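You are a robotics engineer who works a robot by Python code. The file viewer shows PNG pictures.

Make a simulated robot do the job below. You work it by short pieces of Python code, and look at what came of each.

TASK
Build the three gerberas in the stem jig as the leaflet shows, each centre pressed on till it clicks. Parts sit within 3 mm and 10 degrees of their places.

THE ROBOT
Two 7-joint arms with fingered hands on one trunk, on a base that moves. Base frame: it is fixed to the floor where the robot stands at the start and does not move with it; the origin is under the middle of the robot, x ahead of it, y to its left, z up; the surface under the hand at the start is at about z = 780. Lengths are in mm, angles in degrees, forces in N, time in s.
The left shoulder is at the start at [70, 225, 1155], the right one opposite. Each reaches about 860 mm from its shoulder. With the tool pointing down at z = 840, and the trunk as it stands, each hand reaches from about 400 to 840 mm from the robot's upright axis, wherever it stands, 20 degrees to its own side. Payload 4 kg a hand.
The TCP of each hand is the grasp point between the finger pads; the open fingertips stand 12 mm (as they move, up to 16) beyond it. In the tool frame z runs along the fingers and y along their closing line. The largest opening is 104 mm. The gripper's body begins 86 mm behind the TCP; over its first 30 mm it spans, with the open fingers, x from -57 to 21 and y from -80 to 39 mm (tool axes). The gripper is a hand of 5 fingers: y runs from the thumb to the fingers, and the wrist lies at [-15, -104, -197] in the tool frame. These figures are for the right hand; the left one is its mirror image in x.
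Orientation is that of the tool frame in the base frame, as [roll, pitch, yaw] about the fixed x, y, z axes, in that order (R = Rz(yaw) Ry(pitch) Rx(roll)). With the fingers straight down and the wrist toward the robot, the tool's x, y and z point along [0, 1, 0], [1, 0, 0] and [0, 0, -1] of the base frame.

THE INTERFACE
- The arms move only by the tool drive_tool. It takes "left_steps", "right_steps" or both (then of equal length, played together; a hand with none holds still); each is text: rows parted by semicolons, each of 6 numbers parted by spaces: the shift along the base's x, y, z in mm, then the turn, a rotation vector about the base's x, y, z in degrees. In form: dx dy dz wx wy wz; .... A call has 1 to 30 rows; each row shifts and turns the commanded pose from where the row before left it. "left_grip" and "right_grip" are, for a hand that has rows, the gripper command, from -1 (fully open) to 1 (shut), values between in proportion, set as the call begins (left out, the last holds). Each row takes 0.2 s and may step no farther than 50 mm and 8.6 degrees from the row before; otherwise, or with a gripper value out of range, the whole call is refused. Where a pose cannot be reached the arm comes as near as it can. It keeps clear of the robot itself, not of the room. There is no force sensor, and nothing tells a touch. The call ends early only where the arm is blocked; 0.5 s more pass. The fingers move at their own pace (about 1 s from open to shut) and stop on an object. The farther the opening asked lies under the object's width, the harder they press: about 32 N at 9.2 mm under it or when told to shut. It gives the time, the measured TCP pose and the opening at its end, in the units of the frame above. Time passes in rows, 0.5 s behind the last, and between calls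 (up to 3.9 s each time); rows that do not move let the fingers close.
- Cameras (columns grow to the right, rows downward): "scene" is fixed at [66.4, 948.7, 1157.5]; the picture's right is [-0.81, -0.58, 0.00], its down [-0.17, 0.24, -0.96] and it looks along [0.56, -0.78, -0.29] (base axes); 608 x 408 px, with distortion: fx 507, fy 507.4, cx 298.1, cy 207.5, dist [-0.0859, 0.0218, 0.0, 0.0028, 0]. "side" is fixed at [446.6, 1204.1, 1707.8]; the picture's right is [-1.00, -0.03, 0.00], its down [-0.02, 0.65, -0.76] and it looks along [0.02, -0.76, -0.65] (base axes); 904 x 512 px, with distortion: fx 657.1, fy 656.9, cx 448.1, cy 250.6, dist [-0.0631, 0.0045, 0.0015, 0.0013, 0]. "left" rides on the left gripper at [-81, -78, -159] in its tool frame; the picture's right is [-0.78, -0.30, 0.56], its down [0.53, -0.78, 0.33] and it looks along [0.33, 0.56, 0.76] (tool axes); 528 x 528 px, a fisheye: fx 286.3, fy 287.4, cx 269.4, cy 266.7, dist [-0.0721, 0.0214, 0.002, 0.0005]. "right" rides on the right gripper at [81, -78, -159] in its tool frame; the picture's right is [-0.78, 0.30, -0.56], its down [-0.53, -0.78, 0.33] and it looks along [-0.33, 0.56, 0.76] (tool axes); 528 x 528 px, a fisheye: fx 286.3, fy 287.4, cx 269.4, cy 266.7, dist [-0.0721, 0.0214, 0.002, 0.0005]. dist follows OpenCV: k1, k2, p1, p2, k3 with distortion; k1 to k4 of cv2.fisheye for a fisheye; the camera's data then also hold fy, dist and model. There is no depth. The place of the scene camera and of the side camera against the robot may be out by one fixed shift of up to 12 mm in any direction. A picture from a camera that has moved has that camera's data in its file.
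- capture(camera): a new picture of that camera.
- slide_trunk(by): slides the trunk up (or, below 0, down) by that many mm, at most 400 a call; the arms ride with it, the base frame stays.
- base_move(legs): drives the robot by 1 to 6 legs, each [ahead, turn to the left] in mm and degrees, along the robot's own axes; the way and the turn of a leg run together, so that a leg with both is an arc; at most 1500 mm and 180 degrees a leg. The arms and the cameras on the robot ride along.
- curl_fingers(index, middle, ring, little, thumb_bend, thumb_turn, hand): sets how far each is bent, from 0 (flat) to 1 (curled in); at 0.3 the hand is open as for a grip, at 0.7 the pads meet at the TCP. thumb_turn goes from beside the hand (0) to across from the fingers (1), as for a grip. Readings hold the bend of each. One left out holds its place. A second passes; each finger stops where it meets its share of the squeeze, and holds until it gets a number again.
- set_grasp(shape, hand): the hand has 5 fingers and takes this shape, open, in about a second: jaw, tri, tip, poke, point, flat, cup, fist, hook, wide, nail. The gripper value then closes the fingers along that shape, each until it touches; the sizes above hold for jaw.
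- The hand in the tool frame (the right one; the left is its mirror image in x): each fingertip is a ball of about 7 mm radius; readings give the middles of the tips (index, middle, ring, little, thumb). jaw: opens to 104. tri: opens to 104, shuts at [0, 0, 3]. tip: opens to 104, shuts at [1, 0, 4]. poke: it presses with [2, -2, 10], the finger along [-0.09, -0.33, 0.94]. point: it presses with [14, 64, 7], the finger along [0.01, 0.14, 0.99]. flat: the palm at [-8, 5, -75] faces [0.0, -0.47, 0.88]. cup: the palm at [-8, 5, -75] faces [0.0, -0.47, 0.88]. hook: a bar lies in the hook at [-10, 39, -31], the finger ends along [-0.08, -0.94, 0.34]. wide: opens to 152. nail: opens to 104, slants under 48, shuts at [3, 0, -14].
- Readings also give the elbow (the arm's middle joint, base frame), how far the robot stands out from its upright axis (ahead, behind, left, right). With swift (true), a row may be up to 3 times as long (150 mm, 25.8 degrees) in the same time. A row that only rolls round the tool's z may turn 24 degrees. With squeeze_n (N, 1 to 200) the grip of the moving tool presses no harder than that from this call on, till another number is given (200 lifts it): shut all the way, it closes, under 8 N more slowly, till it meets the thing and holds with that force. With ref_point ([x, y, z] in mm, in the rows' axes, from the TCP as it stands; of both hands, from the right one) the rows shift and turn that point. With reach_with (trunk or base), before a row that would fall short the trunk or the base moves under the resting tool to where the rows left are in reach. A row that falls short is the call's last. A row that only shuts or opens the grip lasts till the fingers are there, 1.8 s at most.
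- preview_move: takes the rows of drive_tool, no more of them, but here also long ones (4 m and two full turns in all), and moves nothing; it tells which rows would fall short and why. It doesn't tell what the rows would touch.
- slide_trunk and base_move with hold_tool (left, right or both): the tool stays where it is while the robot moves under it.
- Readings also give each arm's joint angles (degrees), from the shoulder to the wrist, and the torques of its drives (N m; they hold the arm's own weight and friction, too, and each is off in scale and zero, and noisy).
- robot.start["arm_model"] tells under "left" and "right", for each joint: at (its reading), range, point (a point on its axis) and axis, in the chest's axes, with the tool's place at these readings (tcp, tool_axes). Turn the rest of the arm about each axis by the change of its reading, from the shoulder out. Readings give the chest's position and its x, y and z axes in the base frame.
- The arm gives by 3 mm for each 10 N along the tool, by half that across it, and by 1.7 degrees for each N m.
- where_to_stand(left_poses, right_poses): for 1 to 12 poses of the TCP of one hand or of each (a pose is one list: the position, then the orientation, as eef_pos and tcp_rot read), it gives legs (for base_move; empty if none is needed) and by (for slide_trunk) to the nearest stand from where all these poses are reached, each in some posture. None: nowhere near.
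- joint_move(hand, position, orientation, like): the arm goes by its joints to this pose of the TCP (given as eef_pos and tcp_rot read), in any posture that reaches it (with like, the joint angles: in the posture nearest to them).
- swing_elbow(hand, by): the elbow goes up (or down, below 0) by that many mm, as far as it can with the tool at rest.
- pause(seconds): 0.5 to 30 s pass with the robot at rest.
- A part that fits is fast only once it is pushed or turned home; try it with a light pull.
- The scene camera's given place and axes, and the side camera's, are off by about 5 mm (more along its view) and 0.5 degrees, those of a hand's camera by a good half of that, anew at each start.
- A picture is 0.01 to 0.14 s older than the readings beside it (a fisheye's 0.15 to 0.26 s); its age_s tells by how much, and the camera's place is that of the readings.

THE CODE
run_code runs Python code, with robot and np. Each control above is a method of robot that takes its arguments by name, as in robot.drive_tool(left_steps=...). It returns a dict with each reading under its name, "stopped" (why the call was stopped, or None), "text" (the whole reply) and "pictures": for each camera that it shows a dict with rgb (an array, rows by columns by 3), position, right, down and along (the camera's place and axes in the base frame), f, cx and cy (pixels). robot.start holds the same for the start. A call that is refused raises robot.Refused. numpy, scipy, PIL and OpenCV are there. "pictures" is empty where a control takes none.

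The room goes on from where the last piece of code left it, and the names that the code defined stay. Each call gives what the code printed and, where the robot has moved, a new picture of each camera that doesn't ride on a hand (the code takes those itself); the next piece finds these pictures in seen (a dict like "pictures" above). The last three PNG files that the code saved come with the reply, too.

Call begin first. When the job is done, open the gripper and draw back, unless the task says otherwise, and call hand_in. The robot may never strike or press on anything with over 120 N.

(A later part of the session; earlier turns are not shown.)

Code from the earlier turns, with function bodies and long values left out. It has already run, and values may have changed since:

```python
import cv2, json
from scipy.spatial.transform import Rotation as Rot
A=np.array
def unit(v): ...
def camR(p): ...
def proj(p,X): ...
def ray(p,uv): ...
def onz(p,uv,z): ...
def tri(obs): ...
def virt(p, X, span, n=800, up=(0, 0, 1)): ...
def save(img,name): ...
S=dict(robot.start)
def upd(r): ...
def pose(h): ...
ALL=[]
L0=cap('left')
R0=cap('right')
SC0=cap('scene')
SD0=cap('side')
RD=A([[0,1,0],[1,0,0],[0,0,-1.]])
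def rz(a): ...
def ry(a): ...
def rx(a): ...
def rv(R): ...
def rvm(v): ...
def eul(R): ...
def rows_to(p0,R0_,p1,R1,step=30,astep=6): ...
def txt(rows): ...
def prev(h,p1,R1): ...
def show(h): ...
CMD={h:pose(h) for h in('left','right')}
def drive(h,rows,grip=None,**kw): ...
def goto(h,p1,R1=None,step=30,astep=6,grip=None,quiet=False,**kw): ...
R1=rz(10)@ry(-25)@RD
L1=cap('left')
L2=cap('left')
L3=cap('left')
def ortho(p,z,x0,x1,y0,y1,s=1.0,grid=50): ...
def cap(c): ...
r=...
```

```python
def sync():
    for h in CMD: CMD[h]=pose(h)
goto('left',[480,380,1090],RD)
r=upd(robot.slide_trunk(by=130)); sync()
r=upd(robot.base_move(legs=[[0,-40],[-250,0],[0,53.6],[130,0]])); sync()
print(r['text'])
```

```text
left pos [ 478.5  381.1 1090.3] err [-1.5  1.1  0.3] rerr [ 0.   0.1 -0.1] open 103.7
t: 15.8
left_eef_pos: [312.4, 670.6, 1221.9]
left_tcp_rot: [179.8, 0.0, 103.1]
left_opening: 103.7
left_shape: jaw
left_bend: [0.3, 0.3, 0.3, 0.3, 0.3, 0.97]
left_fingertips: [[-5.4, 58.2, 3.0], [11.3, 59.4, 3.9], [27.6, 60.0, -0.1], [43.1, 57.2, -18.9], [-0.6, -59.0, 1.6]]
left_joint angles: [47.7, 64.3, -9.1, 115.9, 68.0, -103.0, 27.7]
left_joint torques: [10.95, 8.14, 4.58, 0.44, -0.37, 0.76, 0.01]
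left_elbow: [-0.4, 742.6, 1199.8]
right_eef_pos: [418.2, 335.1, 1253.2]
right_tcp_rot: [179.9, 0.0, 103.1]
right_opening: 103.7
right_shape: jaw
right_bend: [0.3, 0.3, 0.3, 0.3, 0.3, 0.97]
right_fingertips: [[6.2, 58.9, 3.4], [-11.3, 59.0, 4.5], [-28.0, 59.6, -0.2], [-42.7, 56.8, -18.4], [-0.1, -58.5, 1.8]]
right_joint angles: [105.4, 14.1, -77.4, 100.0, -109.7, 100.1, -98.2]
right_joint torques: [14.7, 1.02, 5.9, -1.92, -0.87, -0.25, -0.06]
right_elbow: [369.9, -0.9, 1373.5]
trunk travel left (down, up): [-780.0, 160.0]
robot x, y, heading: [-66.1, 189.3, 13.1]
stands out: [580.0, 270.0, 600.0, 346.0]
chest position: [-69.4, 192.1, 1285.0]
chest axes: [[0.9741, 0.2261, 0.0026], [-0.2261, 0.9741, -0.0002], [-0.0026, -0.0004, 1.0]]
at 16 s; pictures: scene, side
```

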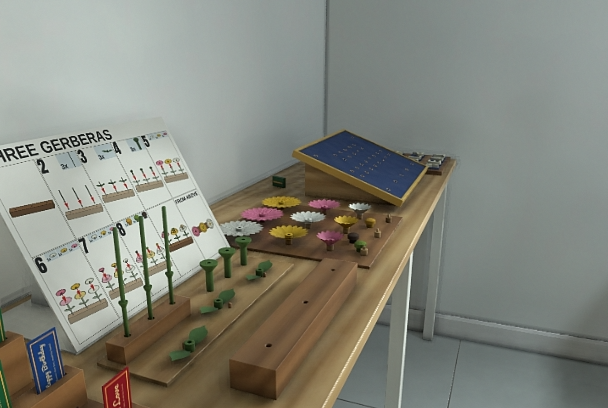

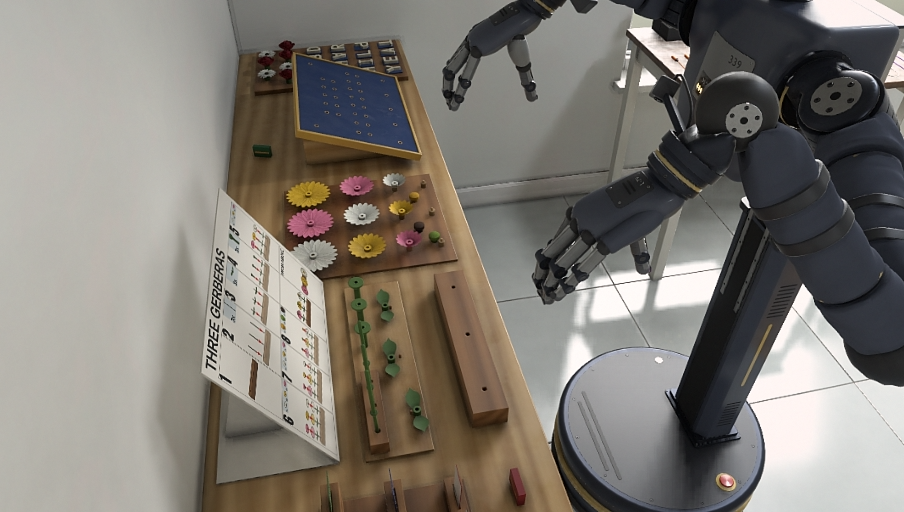

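```python
from scipy.optimize import least_squares
AM=robot.start['arm_model']
def chest(s=None):
    s=s or S
    return A(s['chest position'],float),A(s['chest axes'],float).T
def fk(h,q,ch=None):
    m=AM[h]; R=np.eye(3); t=np.zeros(3); pts=[]
    for i in range(7):
        pt=A(m['point'][i]); pts.append(R@pt+t)
        Ri=rvm(unit(m['axis'][i])*(q[i]-m['at'][i])); ti=pt-Ri@pt
        t=R@ti+t; R=R@Ri
    p=R@A(m['tcp'])+t; Rt=R@A(m['tool_axes']).T
    c,C=ch if ch is not None else chest()
    return c+C@p,C@Rt,A(pts)@C.T+c
for h in('left','right'):
    p,R,pts=fk(h,S[h+'_joint angles']); print(p,pose(h)[0],rv(R@pose(h)[1].T),pts[3],S[h+'_elbow'])
def ik(h,p,R,q0,ch=None,w=0.02):
    lo,hi=A(AM[h]['range']).T
    def f(q):
        pp,RR,_=fk(h,q,ch); return np.r_[pp-p,3*rv(RR@R.T),w*(q-q0)]
    s=least_squares(f,np.clip(q0,lo+4,hi-4),bounds=(lo+3,hi-3))
    return s.x,np.linalg.norm(s.fun[:6])
TH=13.6
def T(u,v,z): return rz(TH)@A([u,v,z],float)
def toT(p): return A(p)@rz(TH)
def RT(yaw=0,pitch=0,roll=0): return rz(TH+yaw)@ry(pitch)@rx(roll)@RD
for ub in(40,70):
  for zc in(1100,1200,1320):
    ch=(T(ub,199,zc),rz(13.1)); print('ub',ub,'zc',zc)
    for h,P,yaw in[('right',(800,-227,800),-15),('right',(800,-3,800),0),('right',(522,428,1050),45),('right',(522,168,1050),20),('left',(522,428,1000),0),('left',(522,168,1000),-30),('left',(700,450,950),0),('left',(720,130,825),-20),('right',(720,260,825),25)]:
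        q0=A([35,45,-15,95,20,-60,25.]) if h=='left' else A([35,45,-15,95,20,-60,25.])
        if h=='right': q0=A([60,40,-50,90,-60,70,-50.])
        q,e=ik(h,T(*P),RT(yaw),q0,ch); print('  ',h,P,q.round(),round(e,1),toT(fk(h,q,ch)[2][3]).round())
```

```text
[ 311.66  671.12 1222.19] [ 312.4  670.6 1221.9] [ 0.11  0.05 -0.13] [  -0.82  742.64 1202.  ] [-0.4, 742.6, 1199.8]
[ 418.32  334.99 1255.36] [ 418.2  335.1 1253.2] [ 0.02 -0.08 -0.02] [ 367.09   -0.84 1376.59] [369.9, -0.9, 1373.5]
ub 40 zc 1100
   right (800, -227, 800) [  79.   33.  -85.   33. -106.   46. -160.] 0.1 [ 389. -192. 1045.]
   right (800, -3, 800) [  81.   23.  -92.   50. -115.   49. -143.] 0.0 [ 414. -140. 1049.]
   right (522, 428, 1050) [ 105.   -9.  -81.   75. -102.   72. -137.] 0.0 [ 419.   41. 1187.]
   right (522, 168, 1050) [ 100.   30.  -73.  114. -107.   90. -117.] 0.0 [ 397. -177. 1156.]
   left (522, 428, 1000) [  58.   47.  -29.  127.   56. -112.   50.] 0.0 [321. 655. 992.]
   left (522, 168, 1000) [  65.    7.  -44.  112.   43. -112.   39.] 0.0 [416. 447. 973.]
   left (700, 450, 950) [ 58.  28. -25.  88.  33. -96.  22.] 0.0 [372. 569. 958.]
   left (720, 130, 825) [ 57.  -8. -39.  60.  17. -74.  20.] 0.0 [393. 365. 936.]
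   right (720, 260, 825) [  84.    4.  -95.   59. -115.   51. -141.] 0.0 [ 436.  -36. 1064.]
ub 40 zc 1200
   right (800, -227, 800) [  71.   23.  -94.   15.  -91.   32. -169.] 7.1 [ 401. -141. 1098.]
   right (800, -3, 800) [  72.   16.  -95.   36. -112.   37. -147.] 0.0 [ 414. -100. 1101.]
   right (522, 428, 1050) [  97.   -8.  -89.   81. -110.   65. -131.] 0.0 [ 430.   34. 1239.]
   right (522, 168, 1050) [  90.   32.  -81.  120. -119.   83. -113.] 0.0 [ 397. -188. 1204.]
   left (522, 428, 1000) [  34.   42.  -22.  130.   38. -105.   42.] 0.0 [ 271.  637. 1005.]
   left (522, 168, 1000) [  48.    8.  -45.  115.   29. -104.   32.] 0.0 [366. 454. 991.]
   left (700, 450, 950) [ 46.  29. -26.  88.  30. -85.  22.] 0.0 [ 338.  572. 1011.]
   left (720, 130, 825) [ 51.  -9. -39.  50.  13. -61.  18.] 0.0 [ 372.  356. 1007.]
   right (720, 260, 825) [  76.    0. -100.   49. -117.   41. -142.] 0.0 [ 427.  -12. 1115.]
ub 40 zc 1320
   right (800, -227, 800) [  59.   18.  -87.    7.  -96.   16. -169.] 45.9 [ 382. -113. 1156.]
   right (800, -3, 800) [  60.    2.  -93.    7. -102.   19. -165.] 24.5 [ 394.  -22. 1155.]
   right (522, 428, 1050) [  87.   -8.  -99.   80. -122.   56. -125.] 0.0 [ 431.   38. 1298.]
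   right (522, 168, 1050) [  79.   32.  -92.  119. -137.   74. -108.] 0.0 [ 390. -190. 1263.]
   left (522, 428, 1000) [ 16.  41. -24. 125.  24. -86.  40.] 0.0 [ 202.  634. 1082.]
   left (522, 168, 1000) [ 33.  11. -49. 111.  18. -88.  28.] 0.0 [ 302.  472. 1054.]
   left (700, 450, 950) [ 37.  27. -28.  80.  25. -69.  22.] 0.0 [ 306.  561. 1091.]
   left (720, 130, 825) [ 56. -20. -30.   8.   8. -29.  12.] 1.4 [ 376.  299. 1164.]
   right (720, 260, 825) [  62.  -16. -105.   11.  -97.   25. -169.] 3.0 [ 380.   82. 1167.]
ub 70 zc 1100
   right (800, -227, 800) [  77.   42.  -85.   50. -113.   48. -149.] 0.0 [ 389. -235. 1045.]
   right (800, -3, 800) [  80.   29.  -91.   63. -120.   52. -135.] 0.0 [ 431. -172. 1049.]
   right (522, 428, 1050) [ 106.   -8.  -80.   81. -102.   74. -132.] 0.0 [ 449.   38. 1192.]
   right (522, 168, 1050) [ 100.   30.  -71.  120. -105.   93. -113.] 0.0 [ 426. -179. 1157.]
   left (522, 428, 1000) [  59.   51.  -30.  133.   60. -112.   55.] 0.0 [ 337.  671. 1003.]
   left (522, 168, 1000) [  68.   10.  -48.  118.   48. -112.   47.] 0.0 [450. 463. 988.]
   left (700, 450, 950) [ 55.  31. -25.  96.  35. -99.  25.] 0.0 [388. 584. 949.]
   left (720, 130, 825) [ 53.  -5. -41.  70.  17. -79.  23.] 0.0 [413. 378. 916.]
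   right (720, 260, 825) [  84.    8.  -96.   69. -119.   54. -134.] 0.0 [ 465.  -56. 1066.]
ub 70 zc 1200
   right (800, -227, 800) [  69.   34.  -88.   35. -108.   36. -154.] 0.1 [ 403. -198. 1101.]
   right (800, -3, 800) [  73.   24.  -97.   52. -122.   40. -134.] 0.0 [ 433. -143. 1106.]
   right (522, 428, 1050) [  98.   -7.  -89.   87. -112.   67. -125.] 0.0 [ 460.   33. 1243.]
   right (522, 168, 1050) [  90.   32.  -81.  126. -120.   86. -108.] 0.0 [ 426. -189. 1204.]
   left (522, 428, 1000) [  32.   45.  -21.  136.   40. -106.   45.] 0.0 [ 285.  649. 1006.]
   left (522, 168, 1000) [  47.    8.  -47.  120.   28. -108.   35.] 0.0 [390. 454. 984.]
   left (700, 450, 950) [ 43.  32. -26.  96.  31. -87.  25.] 0.0 [ 350.  588. 1003.]
   left (720, 130, 825) [ 46.  -6. -42.  61.  12. -66.  22.] 0.0 [387. 373. 984.]
   right (720, 260, 825) [  76.    5. -102.   61. -124.   44. -131.] 0.0 [ 458.  -37. 1118.]
ub 70 zc 1320
   right (800, -227, 800) [  59.   20.  -92.    9.  -91.   18. -169.] 24.8 [ 409. -122. 1156.]
   right (800, -3, 800) [  60.    3.  -91.    8. -101.   23. -167.] 2.7 [ 424.  -24. 1154.]
   right (522, 428, 1050) [  87.   -8. -100.   86. -125.   59. -119.] 0.0 [ 462.   37. 1300.]
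   right (522, 168, 1050) [  78.   33.  -92.  125. -139.   78. -104.] 0.0 [ 418. -192. 1260.]
   left (522, 428, 1000) [ 11.  44. -23. 131.  24. -87.  42.] 0.0 [ 210.  645. 1085.]
   left (522, 168, 1000) [ 31.  12. -51. 116.  16. -91.  30.] 0.0 [ 319.  477. 1046.]
   left (700, 450, 950) [ 32.  30. -28.  88.  25. -71.  25.] 0.0 [ 313.  577. 1083.]
   left (720, 130, 825) [ 43. -12. -39.  37.   7. -44.  20.] 0.0 [ 373.  341. 1098.]
   right (720, 260, 825) [  64.   -5. -108.   36. -121.   29. -138.] 0.0 [ 431.   20. 1174.]
at 16 s; pictures: none, as the robot has not moved
```

```python
r=upd(robot.base_move(legs=[[90,0]])); sync()
r=upd(robot.slide_trunk(by=-50)); sync()
print(S['robot x, y, heading'],toT(S['chest position']),toT(pose('left')[0]),toT(pose('right')[0]))
def gT(h,P,R=None,**kw):
    r=goto(h,T(*P),R,quiet=True,**kw); pm,Rm=pose(h)
    print(h,toT(pm),'err',toT(pm-CMD[h][0]),'q',A(S[h+'_joint angles']).round(),'elb',toT(S[h+'_elbow']).round(),'open',S[h+'_opening'],'zc',S['chest position'][2])
    return r
SV=[]
gT('right',(600,0,1050),RT(0)); SV.append(cap('right'))
gT('right',(640,-120,930),RT(0)); SV.append(cap('right'))
gT('right',(740,-150,900),RT(-15)); SV.append(cap('right'))
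gT('right',(640,-40,900),RT(25)); SV.append(cap('right'))
for i,n in zip((1,2,3),'abc'): save(cv2.resize(SV[i]['rgb'],None,fx=2,fy=2,interpolation=cv2.INTER_CUBIC),n+'.png')
```

```text
[17.1, 210.1, 13.4] [  71.91  201.54 1235.8 ] [ 553.84  577.15 1169.8 ] [ 580.55  225.72 1202.6 ]
right [ 598.7    -1.63 1050.3 ] err [-1.3  -1.63  0.3 ] q [  87.   55.  -85.  120. -123.   78. -113.] elb [ 341. -284. 1228.] open 103.7 zc 1235.7
right [ 640.1  -121.42  931.  ] err [ 0.1  -1.42  1.  ] q [  74.   65.  -89.  104. -129.   52. -128.] elb [ 290. -315. 1193.] open 103.7 zc 1235.7
right [ 740.78 -150.92  899.3 ] err [ 0.78 -0.92 -0.7 ] q [  74.   49.  -90.   76. -128.   52. -123.] elb [ 363. -262. 1175.] open 103.7 zc 1234.8
right [639.61 -40.95 898.1 ] err [-0.39 -0.95 -1.9 ] q [  74.   57.  -93.  100. -120.   41. -151.] elb [ 325. -296. 1184.] open 103.7 zc 1234.8
at 27 s; pictures: scene, side, a.png, b.png, c.png
```

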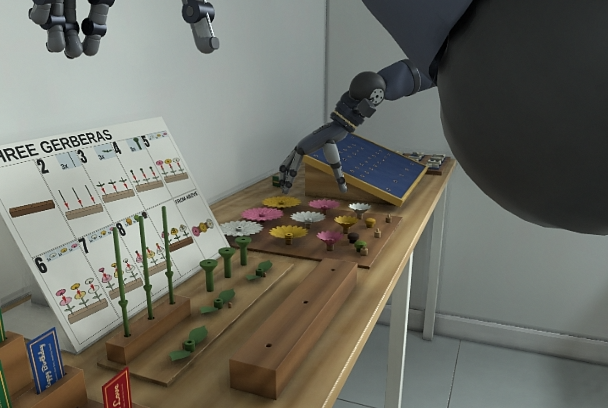

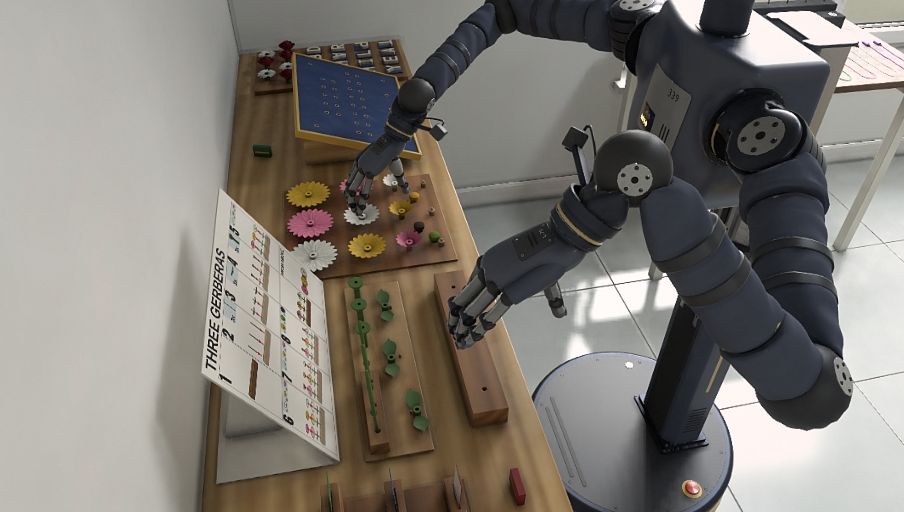

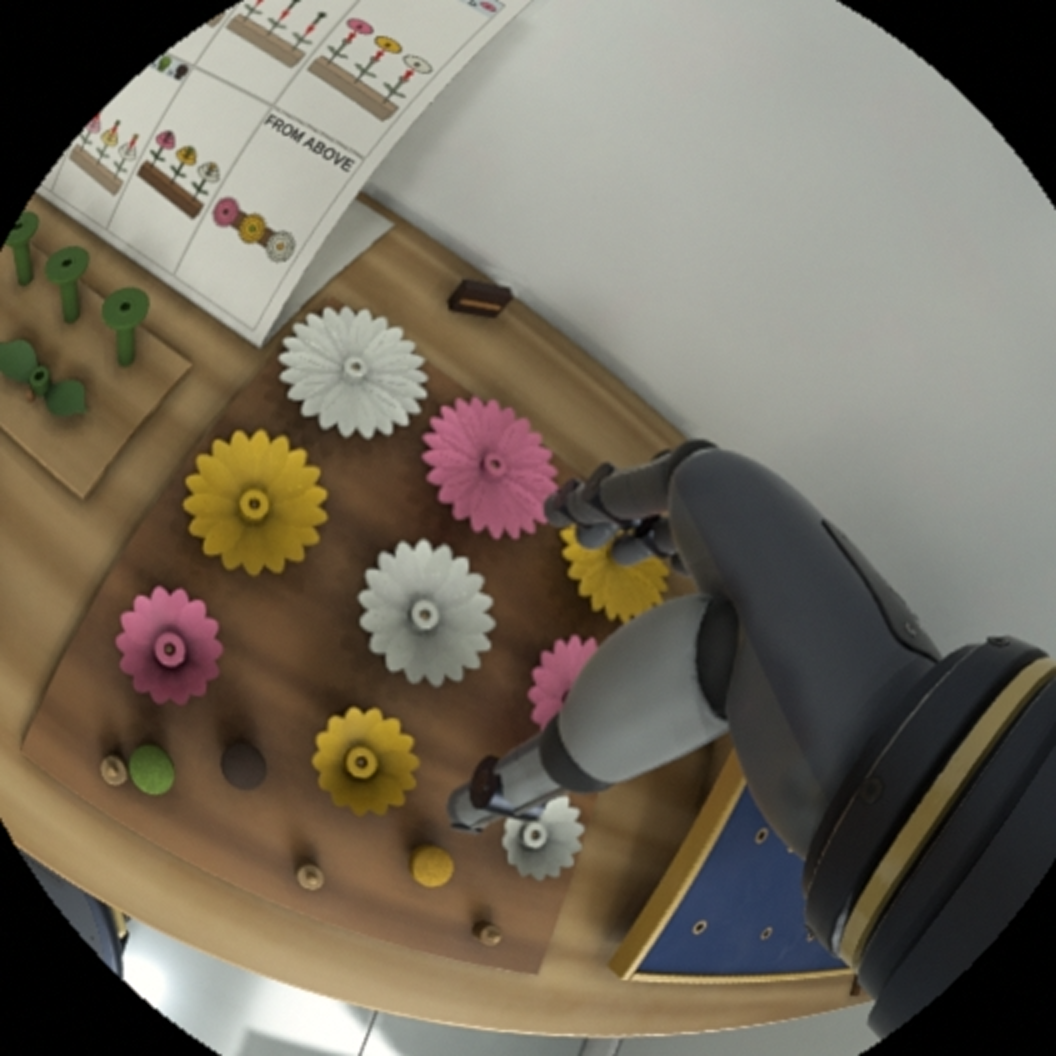

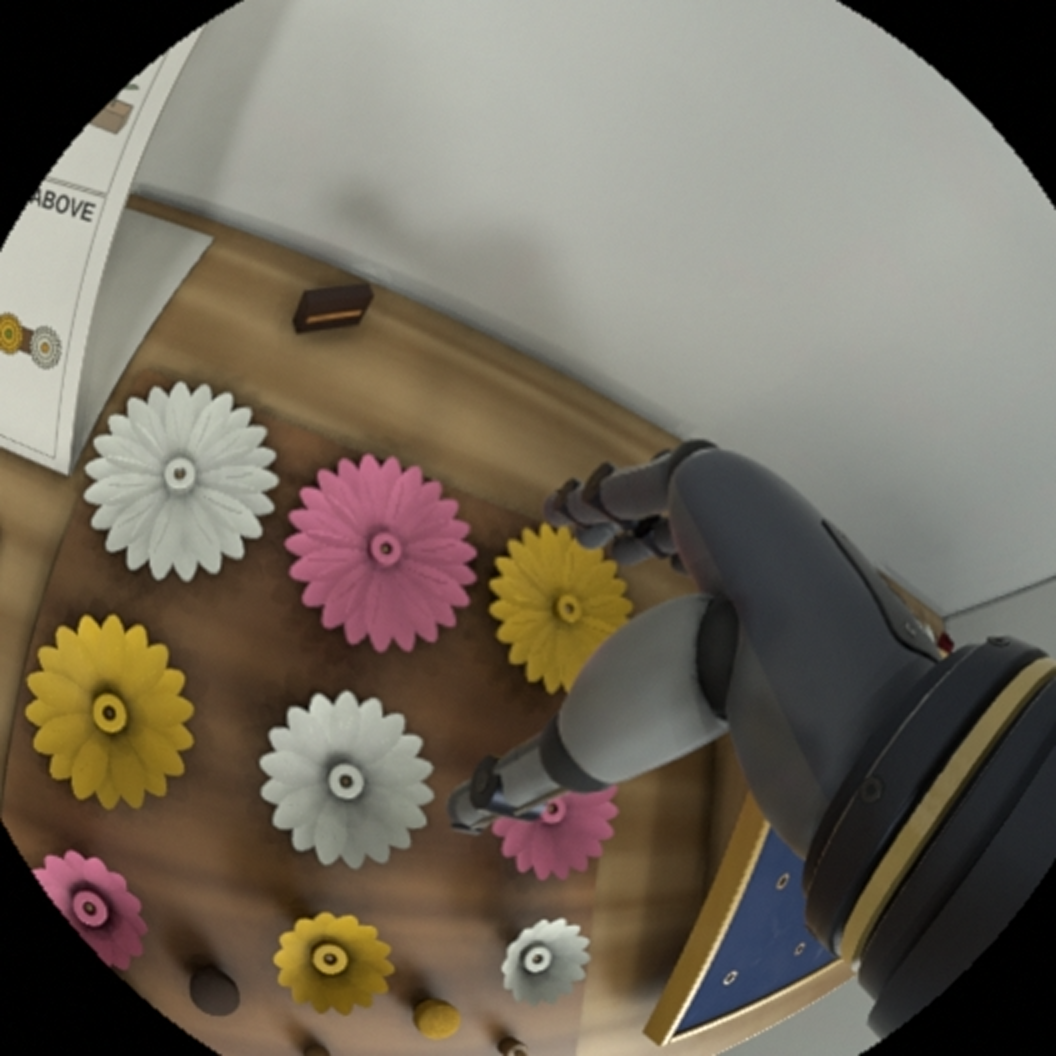

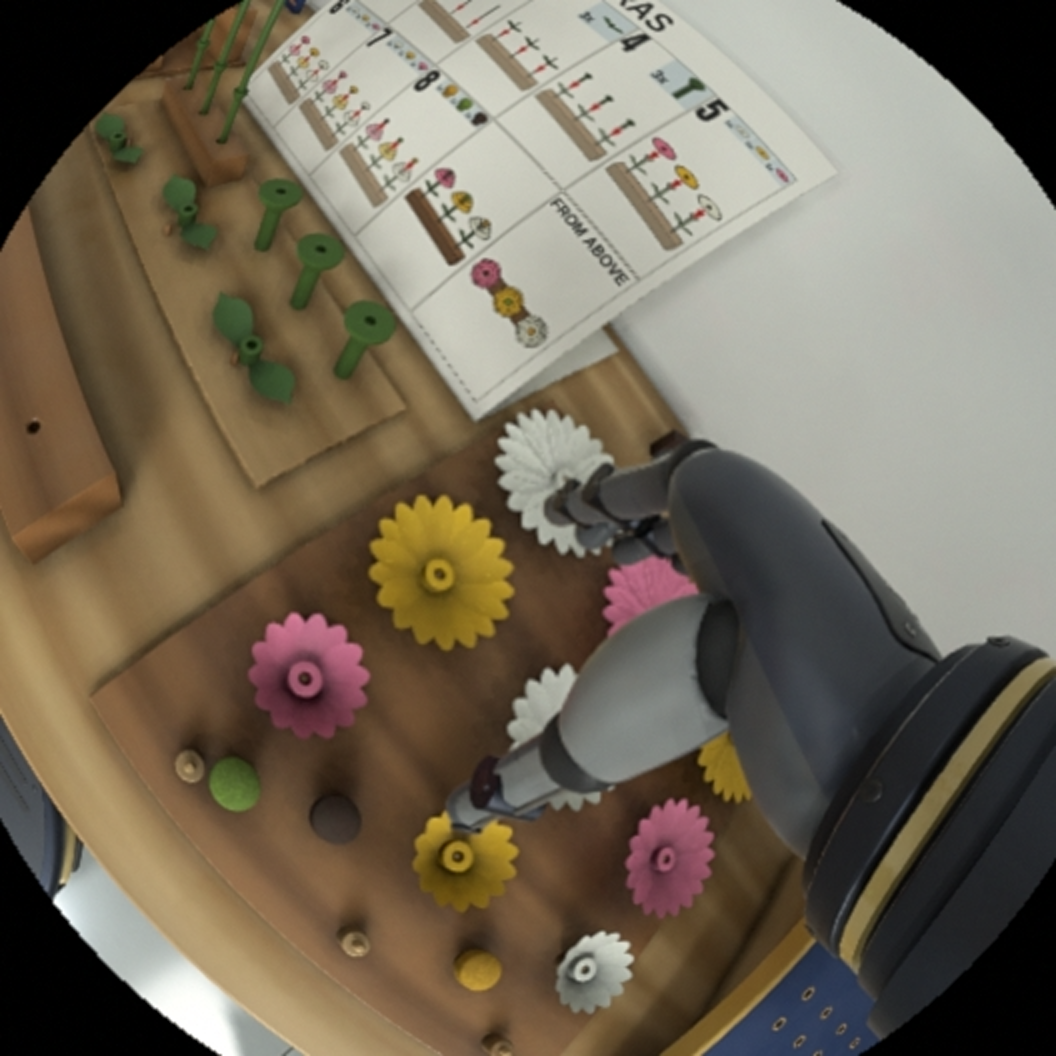

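```python
gT('right',(600,100,930),RT(30)); SV.append(cap('right'))
gT('right',(570,240,900),RT(40)); SV.append(cap('right'))
gT('right',(640,200,920),RT(10)); SV.append(cap('right'))
gT('right',(590,330,1020),RT(20)); SV.append(cap('right'))
for i,n in zip((5,6,7),'abc'): save(cv2.resize(SV[i]['rgb'],None,fx=2,fy=2,interpolation=cv2.INTER_CUBIC),n+'.png')
```

```text
right [599.95  99.21 929.8 ] err [-0.05 -0.79 -0.2 ] q [  76.   44.  -92.  111. -131.   55. -132.] elb [ 383. -240. 1172.] open 103.7 zc 1234.3
right [570.45 239.68 899.3 ] err [ 0.45 -0.32 -0.7 ] q [  72.   24.  -94.  104. -136.   57. -129.] elb [ 435. -141. 1139.] open 103.7 zc 1234.3
right [639.74 199.46 919.5 ] err [-0.26 -0.54 -0.5 ] q [  73.   21.  -89.   96. -141.   72. -109.] elb [ 438. -128. 1142.] open 103.7 zc 1234.3
right [ 588.42  329.27 1020.  ] err [-1.58 -0.73  0.  ] q [  83.    4.  -85.   93. -131.   82. -111.] elb [ 468.  -27. 1191.] open 103.7 zc 1234.3
at 33 s; pictures: scene, side, a.png, b.png, c.png
```

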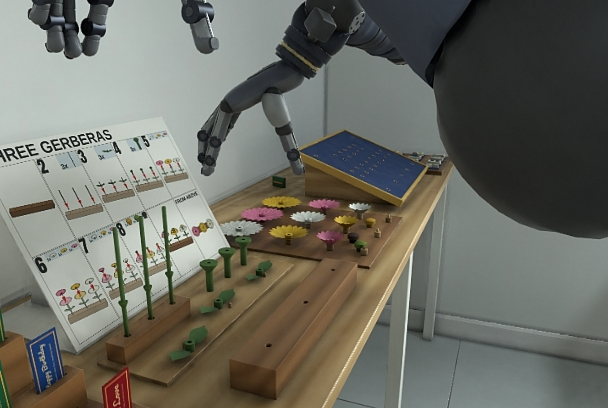

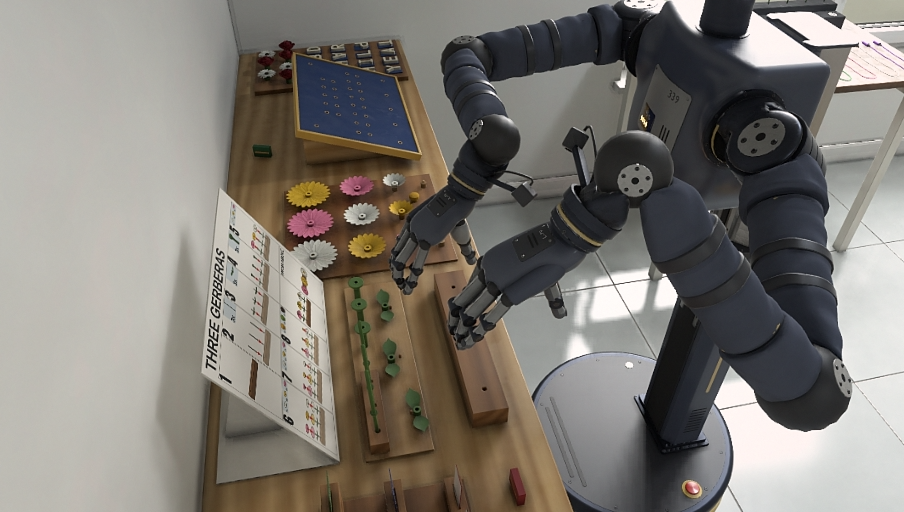

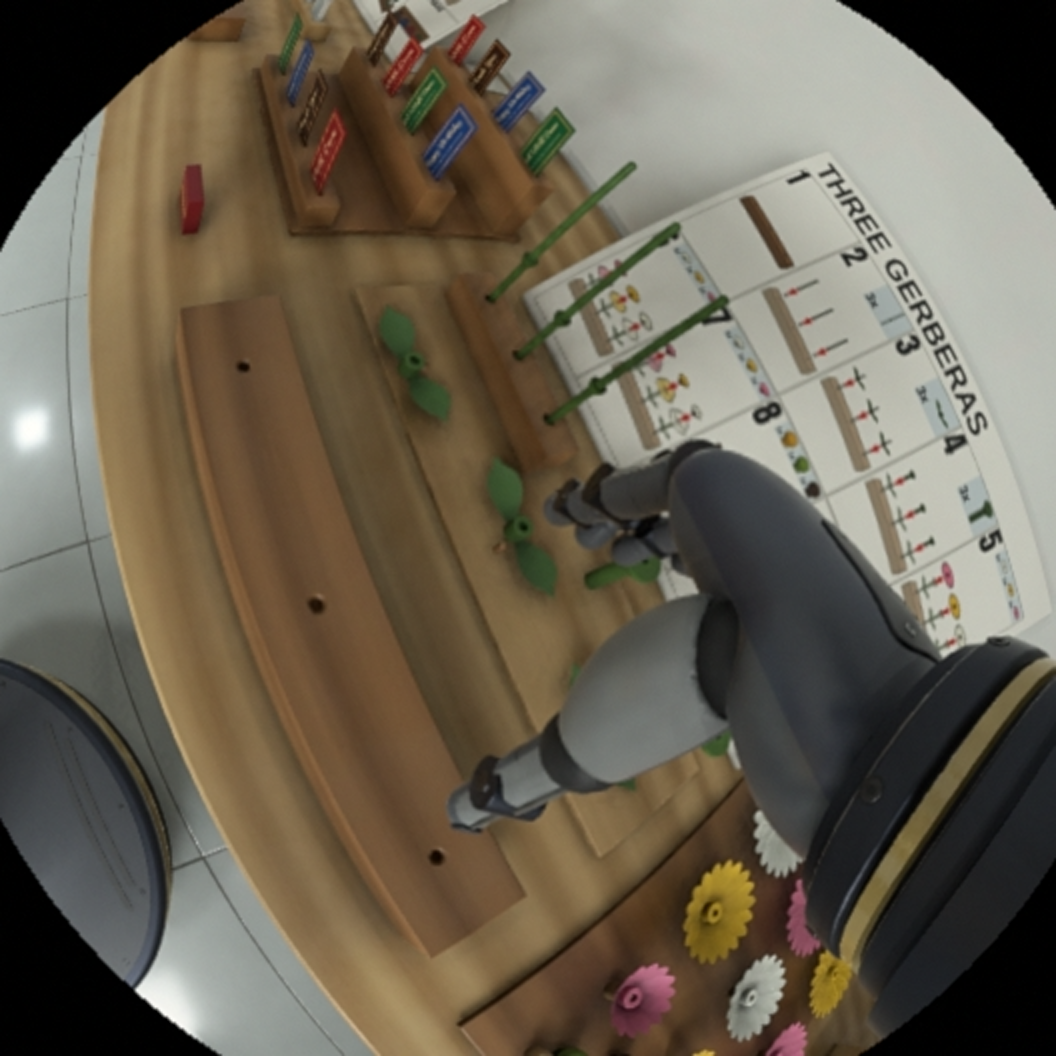

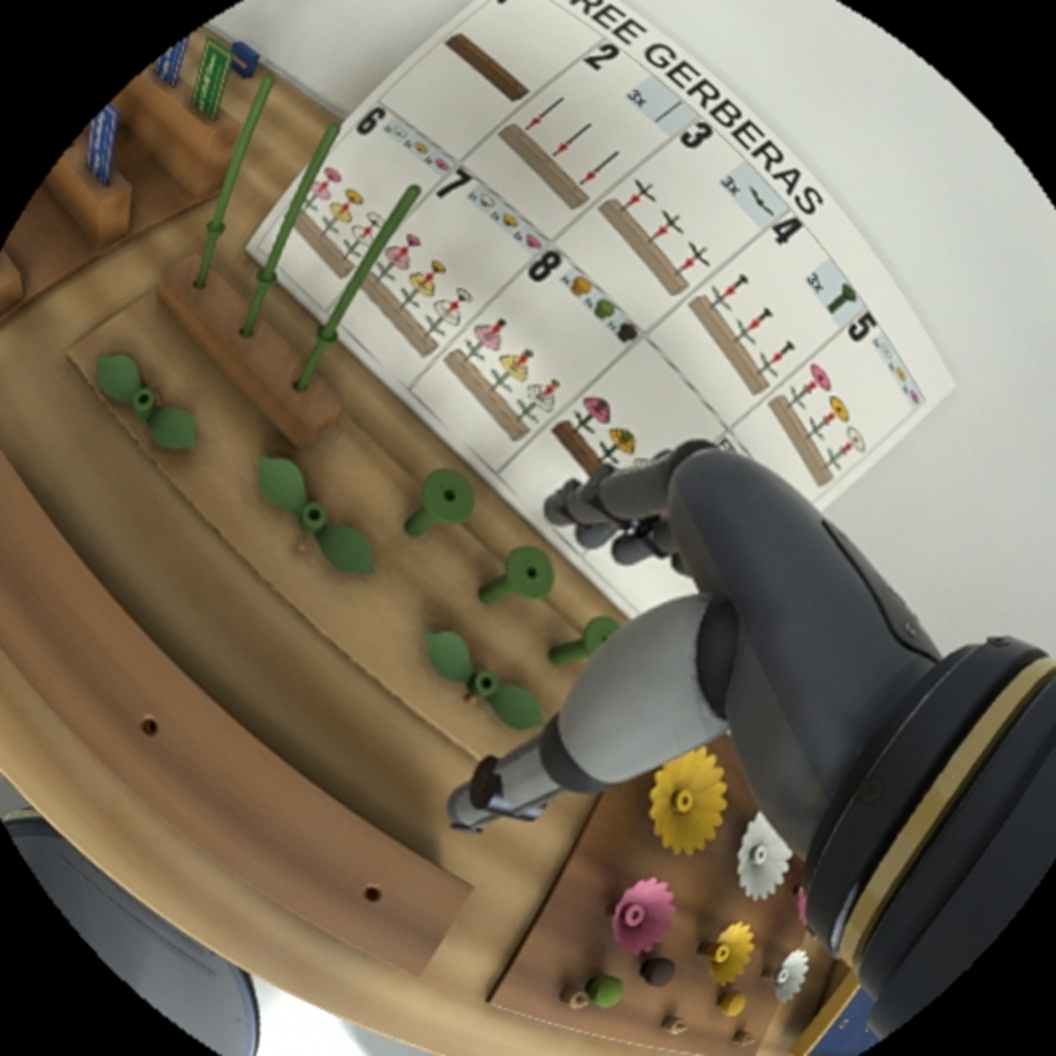

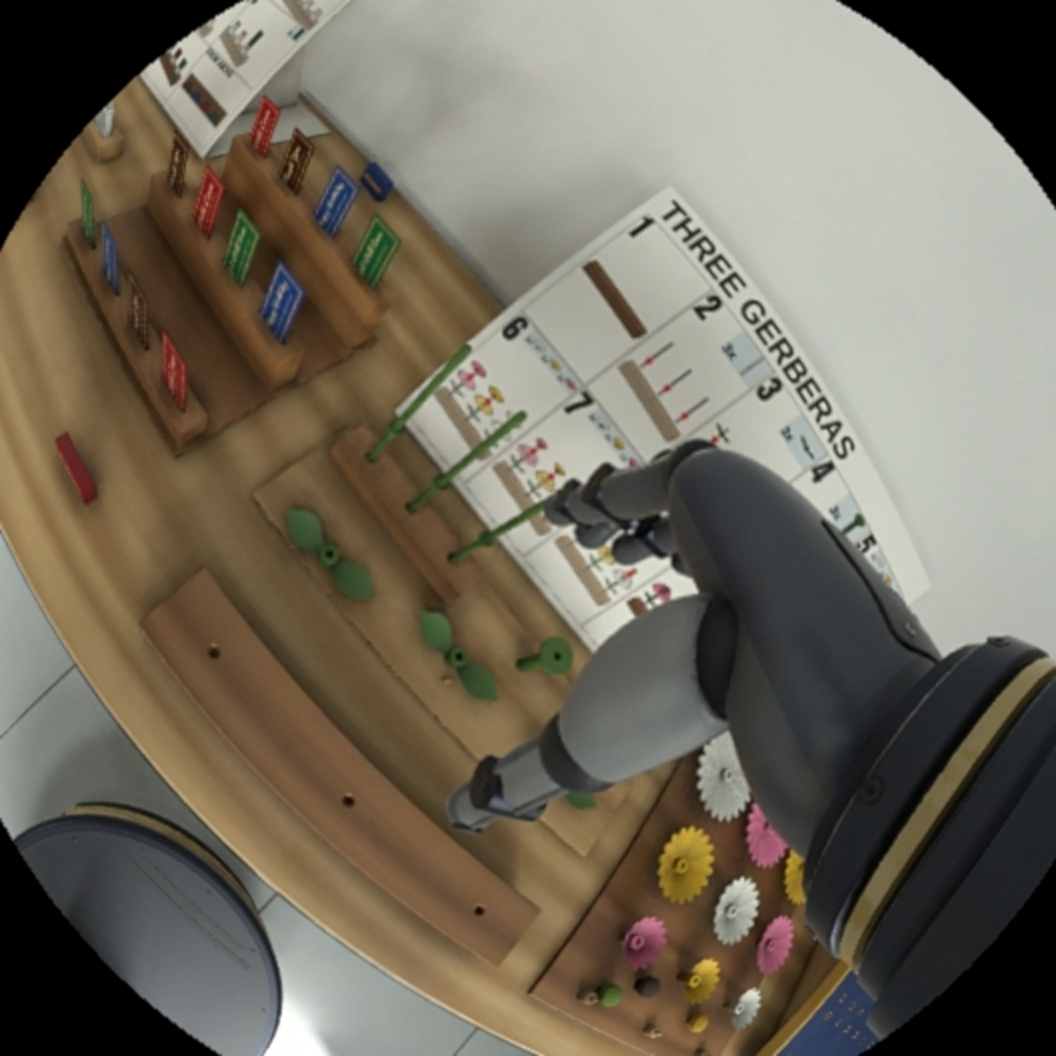

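```python
gT('right',(560,-60,1050),RT(10)); SV.append(cap('right'))
gT('left',(600,480,1060),RT(0)); SV.append(cap('left'))
gT('left',(560,440,920),RT(0)); SV.append(cap('left'))
gT('left',(560,300,920),RT(-35)); SV.append(cap('left'))
gT('left',(660,220,930),RT(-10)); SV.append(cap('left'))
gT('left',(560,300,1000),RT(15,-20)); SV.append(cap('left'))
for i,n in zip((10,11,12),'abc'): save(cv2.resize(SV[i]['rgb'],None,fx=2,fy=2,interpolation=cv2.INTER_CUBIC),n+'.png')
SC1=cap('scene');SD1=cap('side')
```

```text
right [ 558.3   -61.91 1049.8 ] err [-1.7  -1.91 -0.2 ] q [  79.   71.  -75.  126. -116.   70. -133.] elb [ 262. -333. 1215.] open 103.7 zc 1234.8
left [ 602.65  480.77 1061.  ] err [2.65 0.77 1.  ] q [ 45.  52. -28. 118.  49. -95.  39.] elb [ 305.  681. 1101.] open 103.7 zc 1234.5
left [561.22 439.66 920.9 ] err [ 1.22 -0.34  0.9 ] q [ 24.  51. -35. 124.  30. -81.  48.] elb [ 249.  679. 1046.] open 103.7 zc 1234.5
left [561.44 299.38 921.5 ] err [ 1.44 -0.62  1.5 ] q [ 36.  38. -46. 118.  40. -76.  22.] elb [ 314.  617. 1021.] open 103.7 zc 1234.5
left [661.72 221.41 931.1 ] err [1.72 1.41 1.1 ] q [ 47.  14. -51.  94.  21. -86.  43.] elb [ 389.  489. 1022.] open 103.7 zc 1234.6
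left [560.95 302.48 999.6 ] err [ 0.95  2.48 -0.4 ] q [  38.   23.  -56.  130.  -10. -112.   66.] elb [342. 540. 997.] open 103.7 zc 1234.8
at 45 s; pictures: scene, side, a.png, b.png, c.png
```

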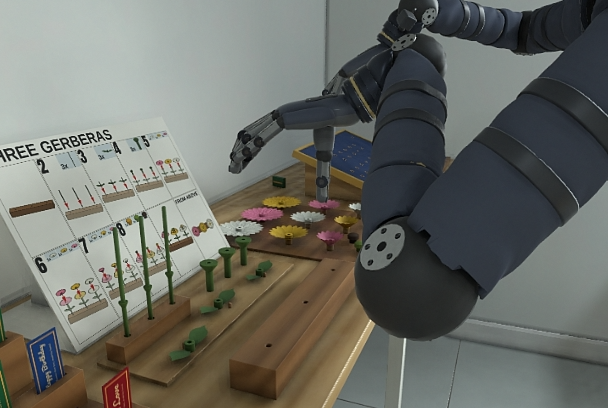

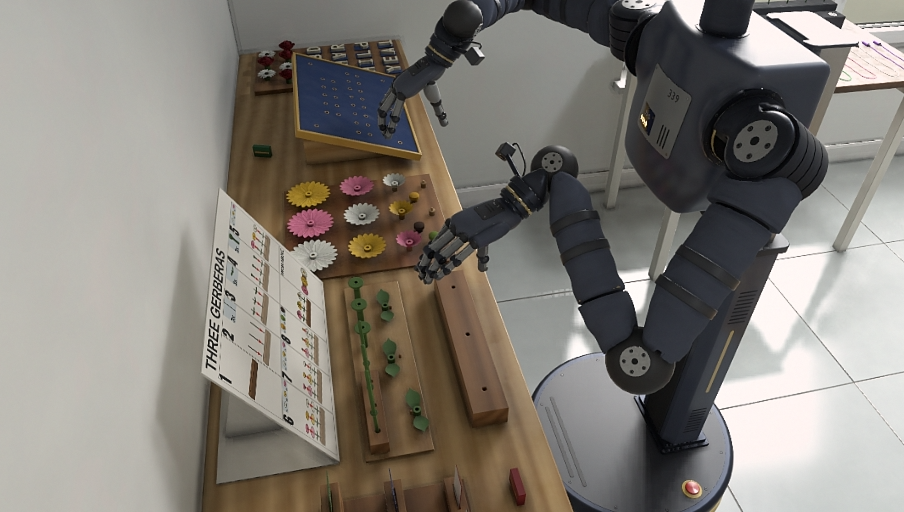

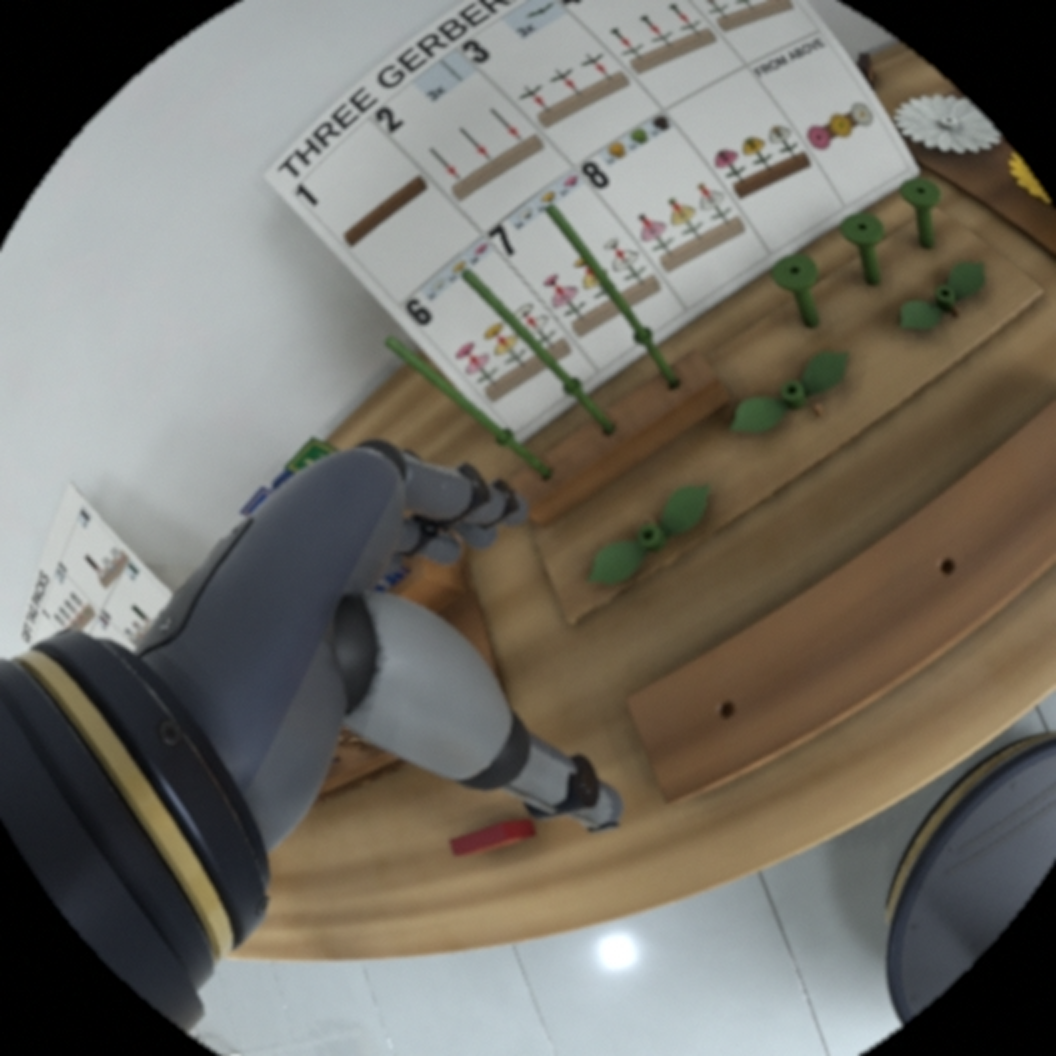

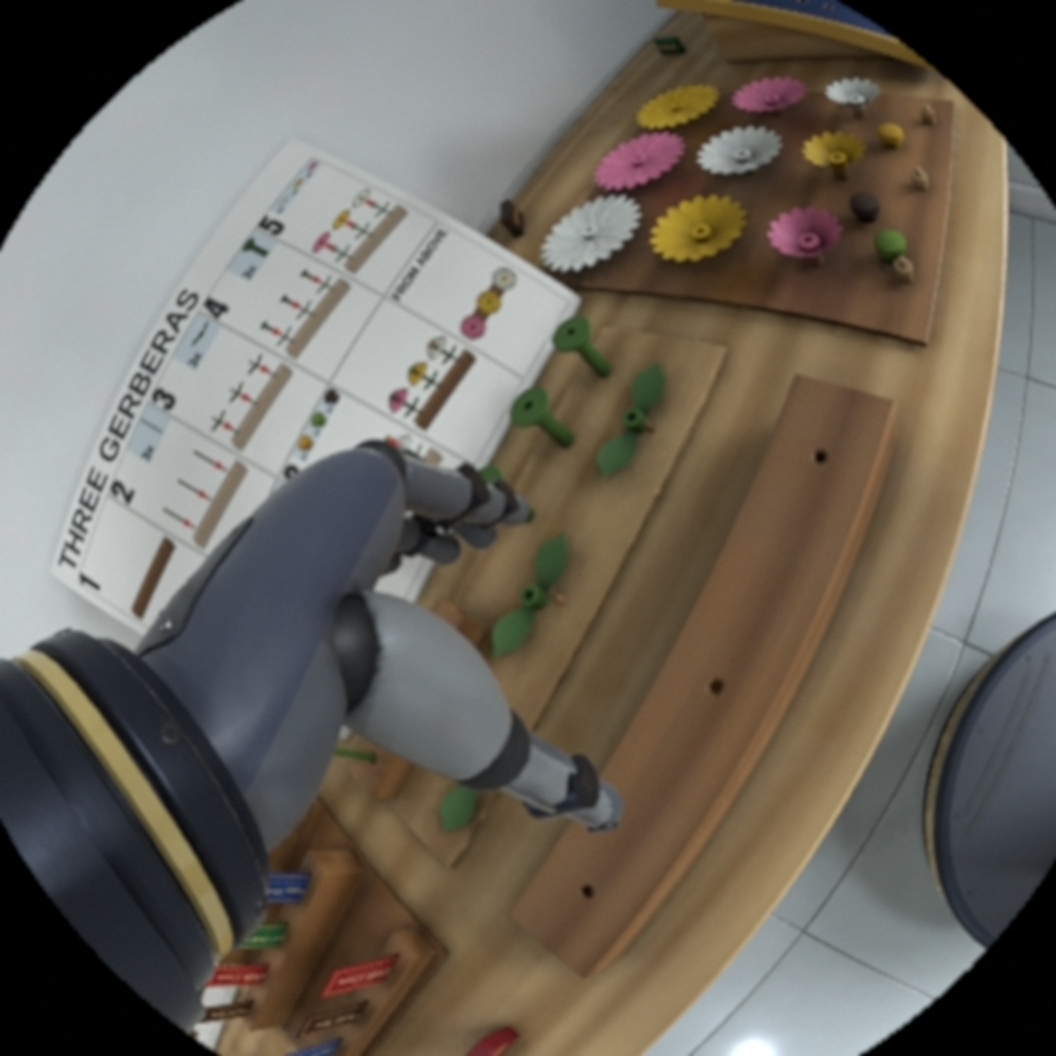

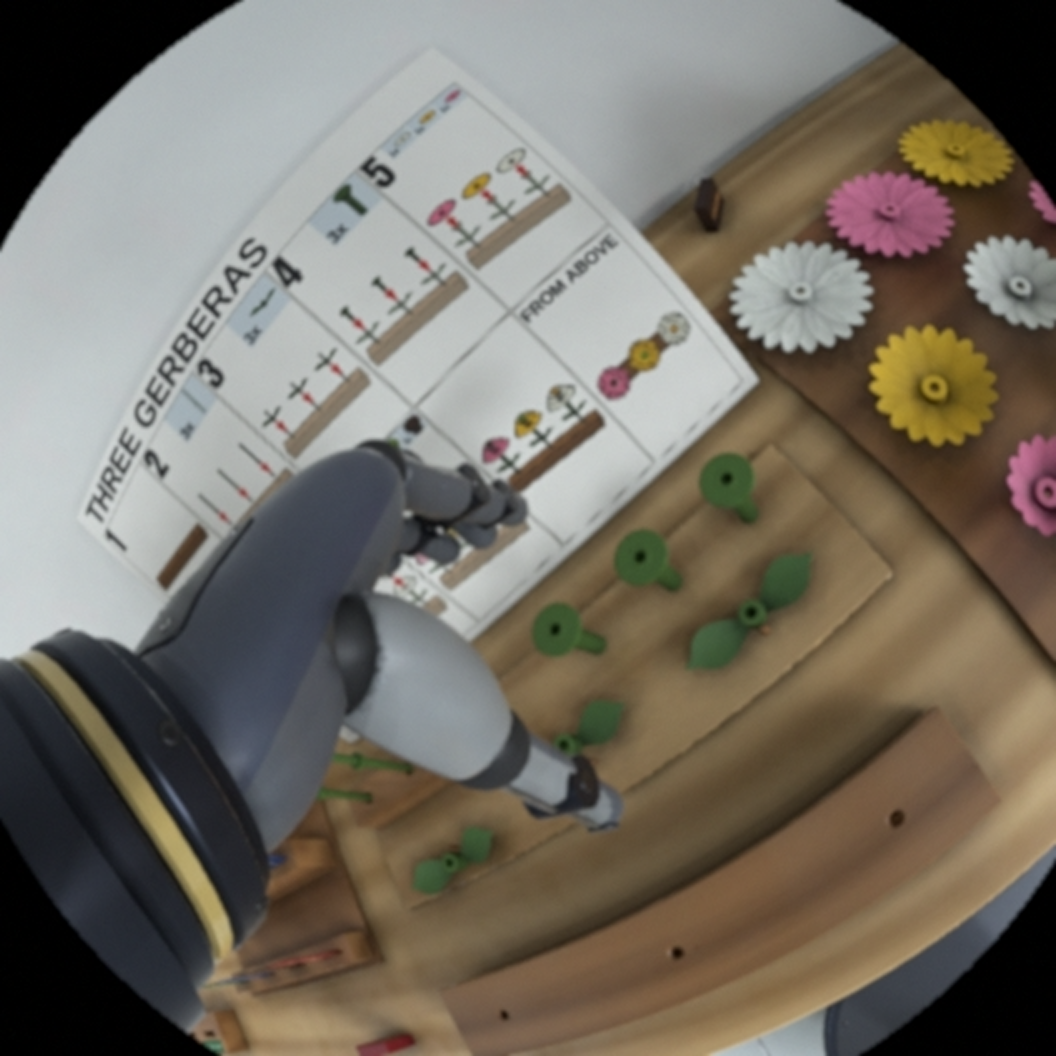

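```python
def h2(uv): return A(uv,float)/2-.25
F={}
def addF(n,obs):
    X,e=tri([(SV[i],h2(uv)) for i,uv in obs]); F[n]=X; print(n,toT(X),np.abs(e).max().round(1))
addF('J1',[(5,(243,366)),(7,(214,651)),(10,(727,709)),(11,(588,891))])
addF('J2',[(5,(317,604)),(7,(348,800)),(10,(947,566)),(11,(717,686)),(6,(150,726))])
addF('J3',[(5,(437,857)),(7,(479,910)),(11,(820,456)),(6,(372,894)),(3,(33,427))])
addF('C1',[(6,(449,495)),(12,(555,629)),(10,(795,270)),(3,(281,191))])
addF('C2',[(6,(533,573)),(12,(640,557)),(10,(863,227)),(3,(321,249))])
addF('C3',[(1,(125,307)),(12,(727,478)),(10,(920,190)),(3,(371,321))])
addF('L1',[(6,(144,400)),(5,(414,362)),(10,(649,535)),(7,(329,554))])
addF('L2',[(6,(315,515)),(5,(521,526)),(10,(792,391)),(7,(457,656))])
addF('L3',[(6,(487,683)),(3,(252,345)),(12,(751,611))])
addF('Wl',[(1,(356,367)),(2,(180,473)),(12,(801,290))])
addF('Pl',[(1,(495,463)),(2,(386,548)),(12,(889,209))])
addF('Yl',[(2,(568,608)),(12,(956,148))])
addF('Ym',[(1,(254,503)),(2,(110,712)),(3,(439,574)),(12,(934,386))])
addF('Wm',[(1,(425,614)),(2,(346,780)),(12,(1020,285))])
addF('Pm',[(2,(553,808)),(3,(665,858)),(11,(773,95))])
addF('Ps',[(1,(170,649)),(2,(90,908)),(3,(305,678))])
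addF('Ys',[(1,(361,762)),(2,(330,958)),(3,(458,856))])
addF('Ws',[(1,(535,834)),(2,(538,958)),(3,(585,969))])
addF('cG',[(1,(152,769)),(3,(234,784)),(11,(890,244)),(6,(605,991))])
addF('cD',[(1,(244,766)),(3,(335,818)),(11,(864,207)),(6,(657,971))])
addF('cY',[(1,(433,866)),(3,(478,970)),(11,(890,134))])
addF('S1',[(5,(633,166)),(6,(269,78)),(10,(389,341)),(7,(467,349))])
addF('S2',[(5,(677,228)),(6,(335,128)),(10,(465,273)),(7,(522,415))])
addF('S3',[(5,(725,299)),(6,(416,189)),(10,(548,208))])
addF('B1',[(5,(490,299)),(6,(201,286)),(10,(548,473)),(7,(372,458))])
addF('B2',[(5,(518,356)),(6,(246,333)),(10,(609,430)),(7,(412,509))])
addF('B3',[(5,(549,420)),(6,(301,386)),(10,(674,383)),(7,(453,559))])
addF('TL',[(5,(829,152)),(7,(670,186)),(10,(264,178))])
addF('BL',[(5,(524,297)),(7,(395,412)),(6,(246,248))])
addF('BR',[(1,(261,346)),(3,(477,419)),(12,(759,379))])
addF('TR',[(3,(838,173)),(6,(956,384)),(12,(433,46))])
```

```text
J1 [528.32 412.41 824.83] 3.7
J2 [530.81 288.85 816.05] 4.5
J3 [530.19 162.02 816.96] 4.9
C1 [716.81 249.86 832.74] 4.8
C2 [716.23 189.15 832.65] 5.0
C3 [718.54 130.27 828.34] 2.6
L1 [649.11 417.3  788.49] 3.4
L2 [676.92 294.57 785.83] 2.9
L3 [666.22 163.4  795.46] 4.3
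Wl [800.38  -4.64 797.4 ] 1.9
Pl [ 801.55 -119.9   795.91] 2.7
Yl [ 799.56 -233.42  797.5 ] 1.9
Ym [682.04  -5.14 798.61] 2.4
Wm [ 682.01 -119.43  797.91] 2.4
Pm [ 680.75 -229.83  804.28] 1.4
Ps [589.18  -7.12 805.41] 0.7
Ys [ 589.06 -118.55  805.07] 0.6
Ws [ 589.22 -230.9   805.  ] 0.3
cG [532.22 -23.8  795.06] 3.6
cD [559.46 -65.59 792.78] 3.7
cY [ 553.22 -182.54  790.32] 2.7
S1 [725.26 449.23 953.3 ] 5.7
S2 [726.27 398.61 952.21] 4.9
S3 [738.42 351.66 947.46] 1.9
B1 [720.06 454.27 804.89] 4.1
B2 [719.5  403.94 804.82] 3.6
B3 [720.64 353.16 803.67] 3.4
TL [ 932.01  479.6  1041.96] 2.3
BL [785.8  479.41 778.44] 3.4
BR [791.36  62.07 770.45] 0.7
TR [ 926.95   60.01 1043.49] 4.2
at 45 s; pictures: none, as the robot has not moved
```

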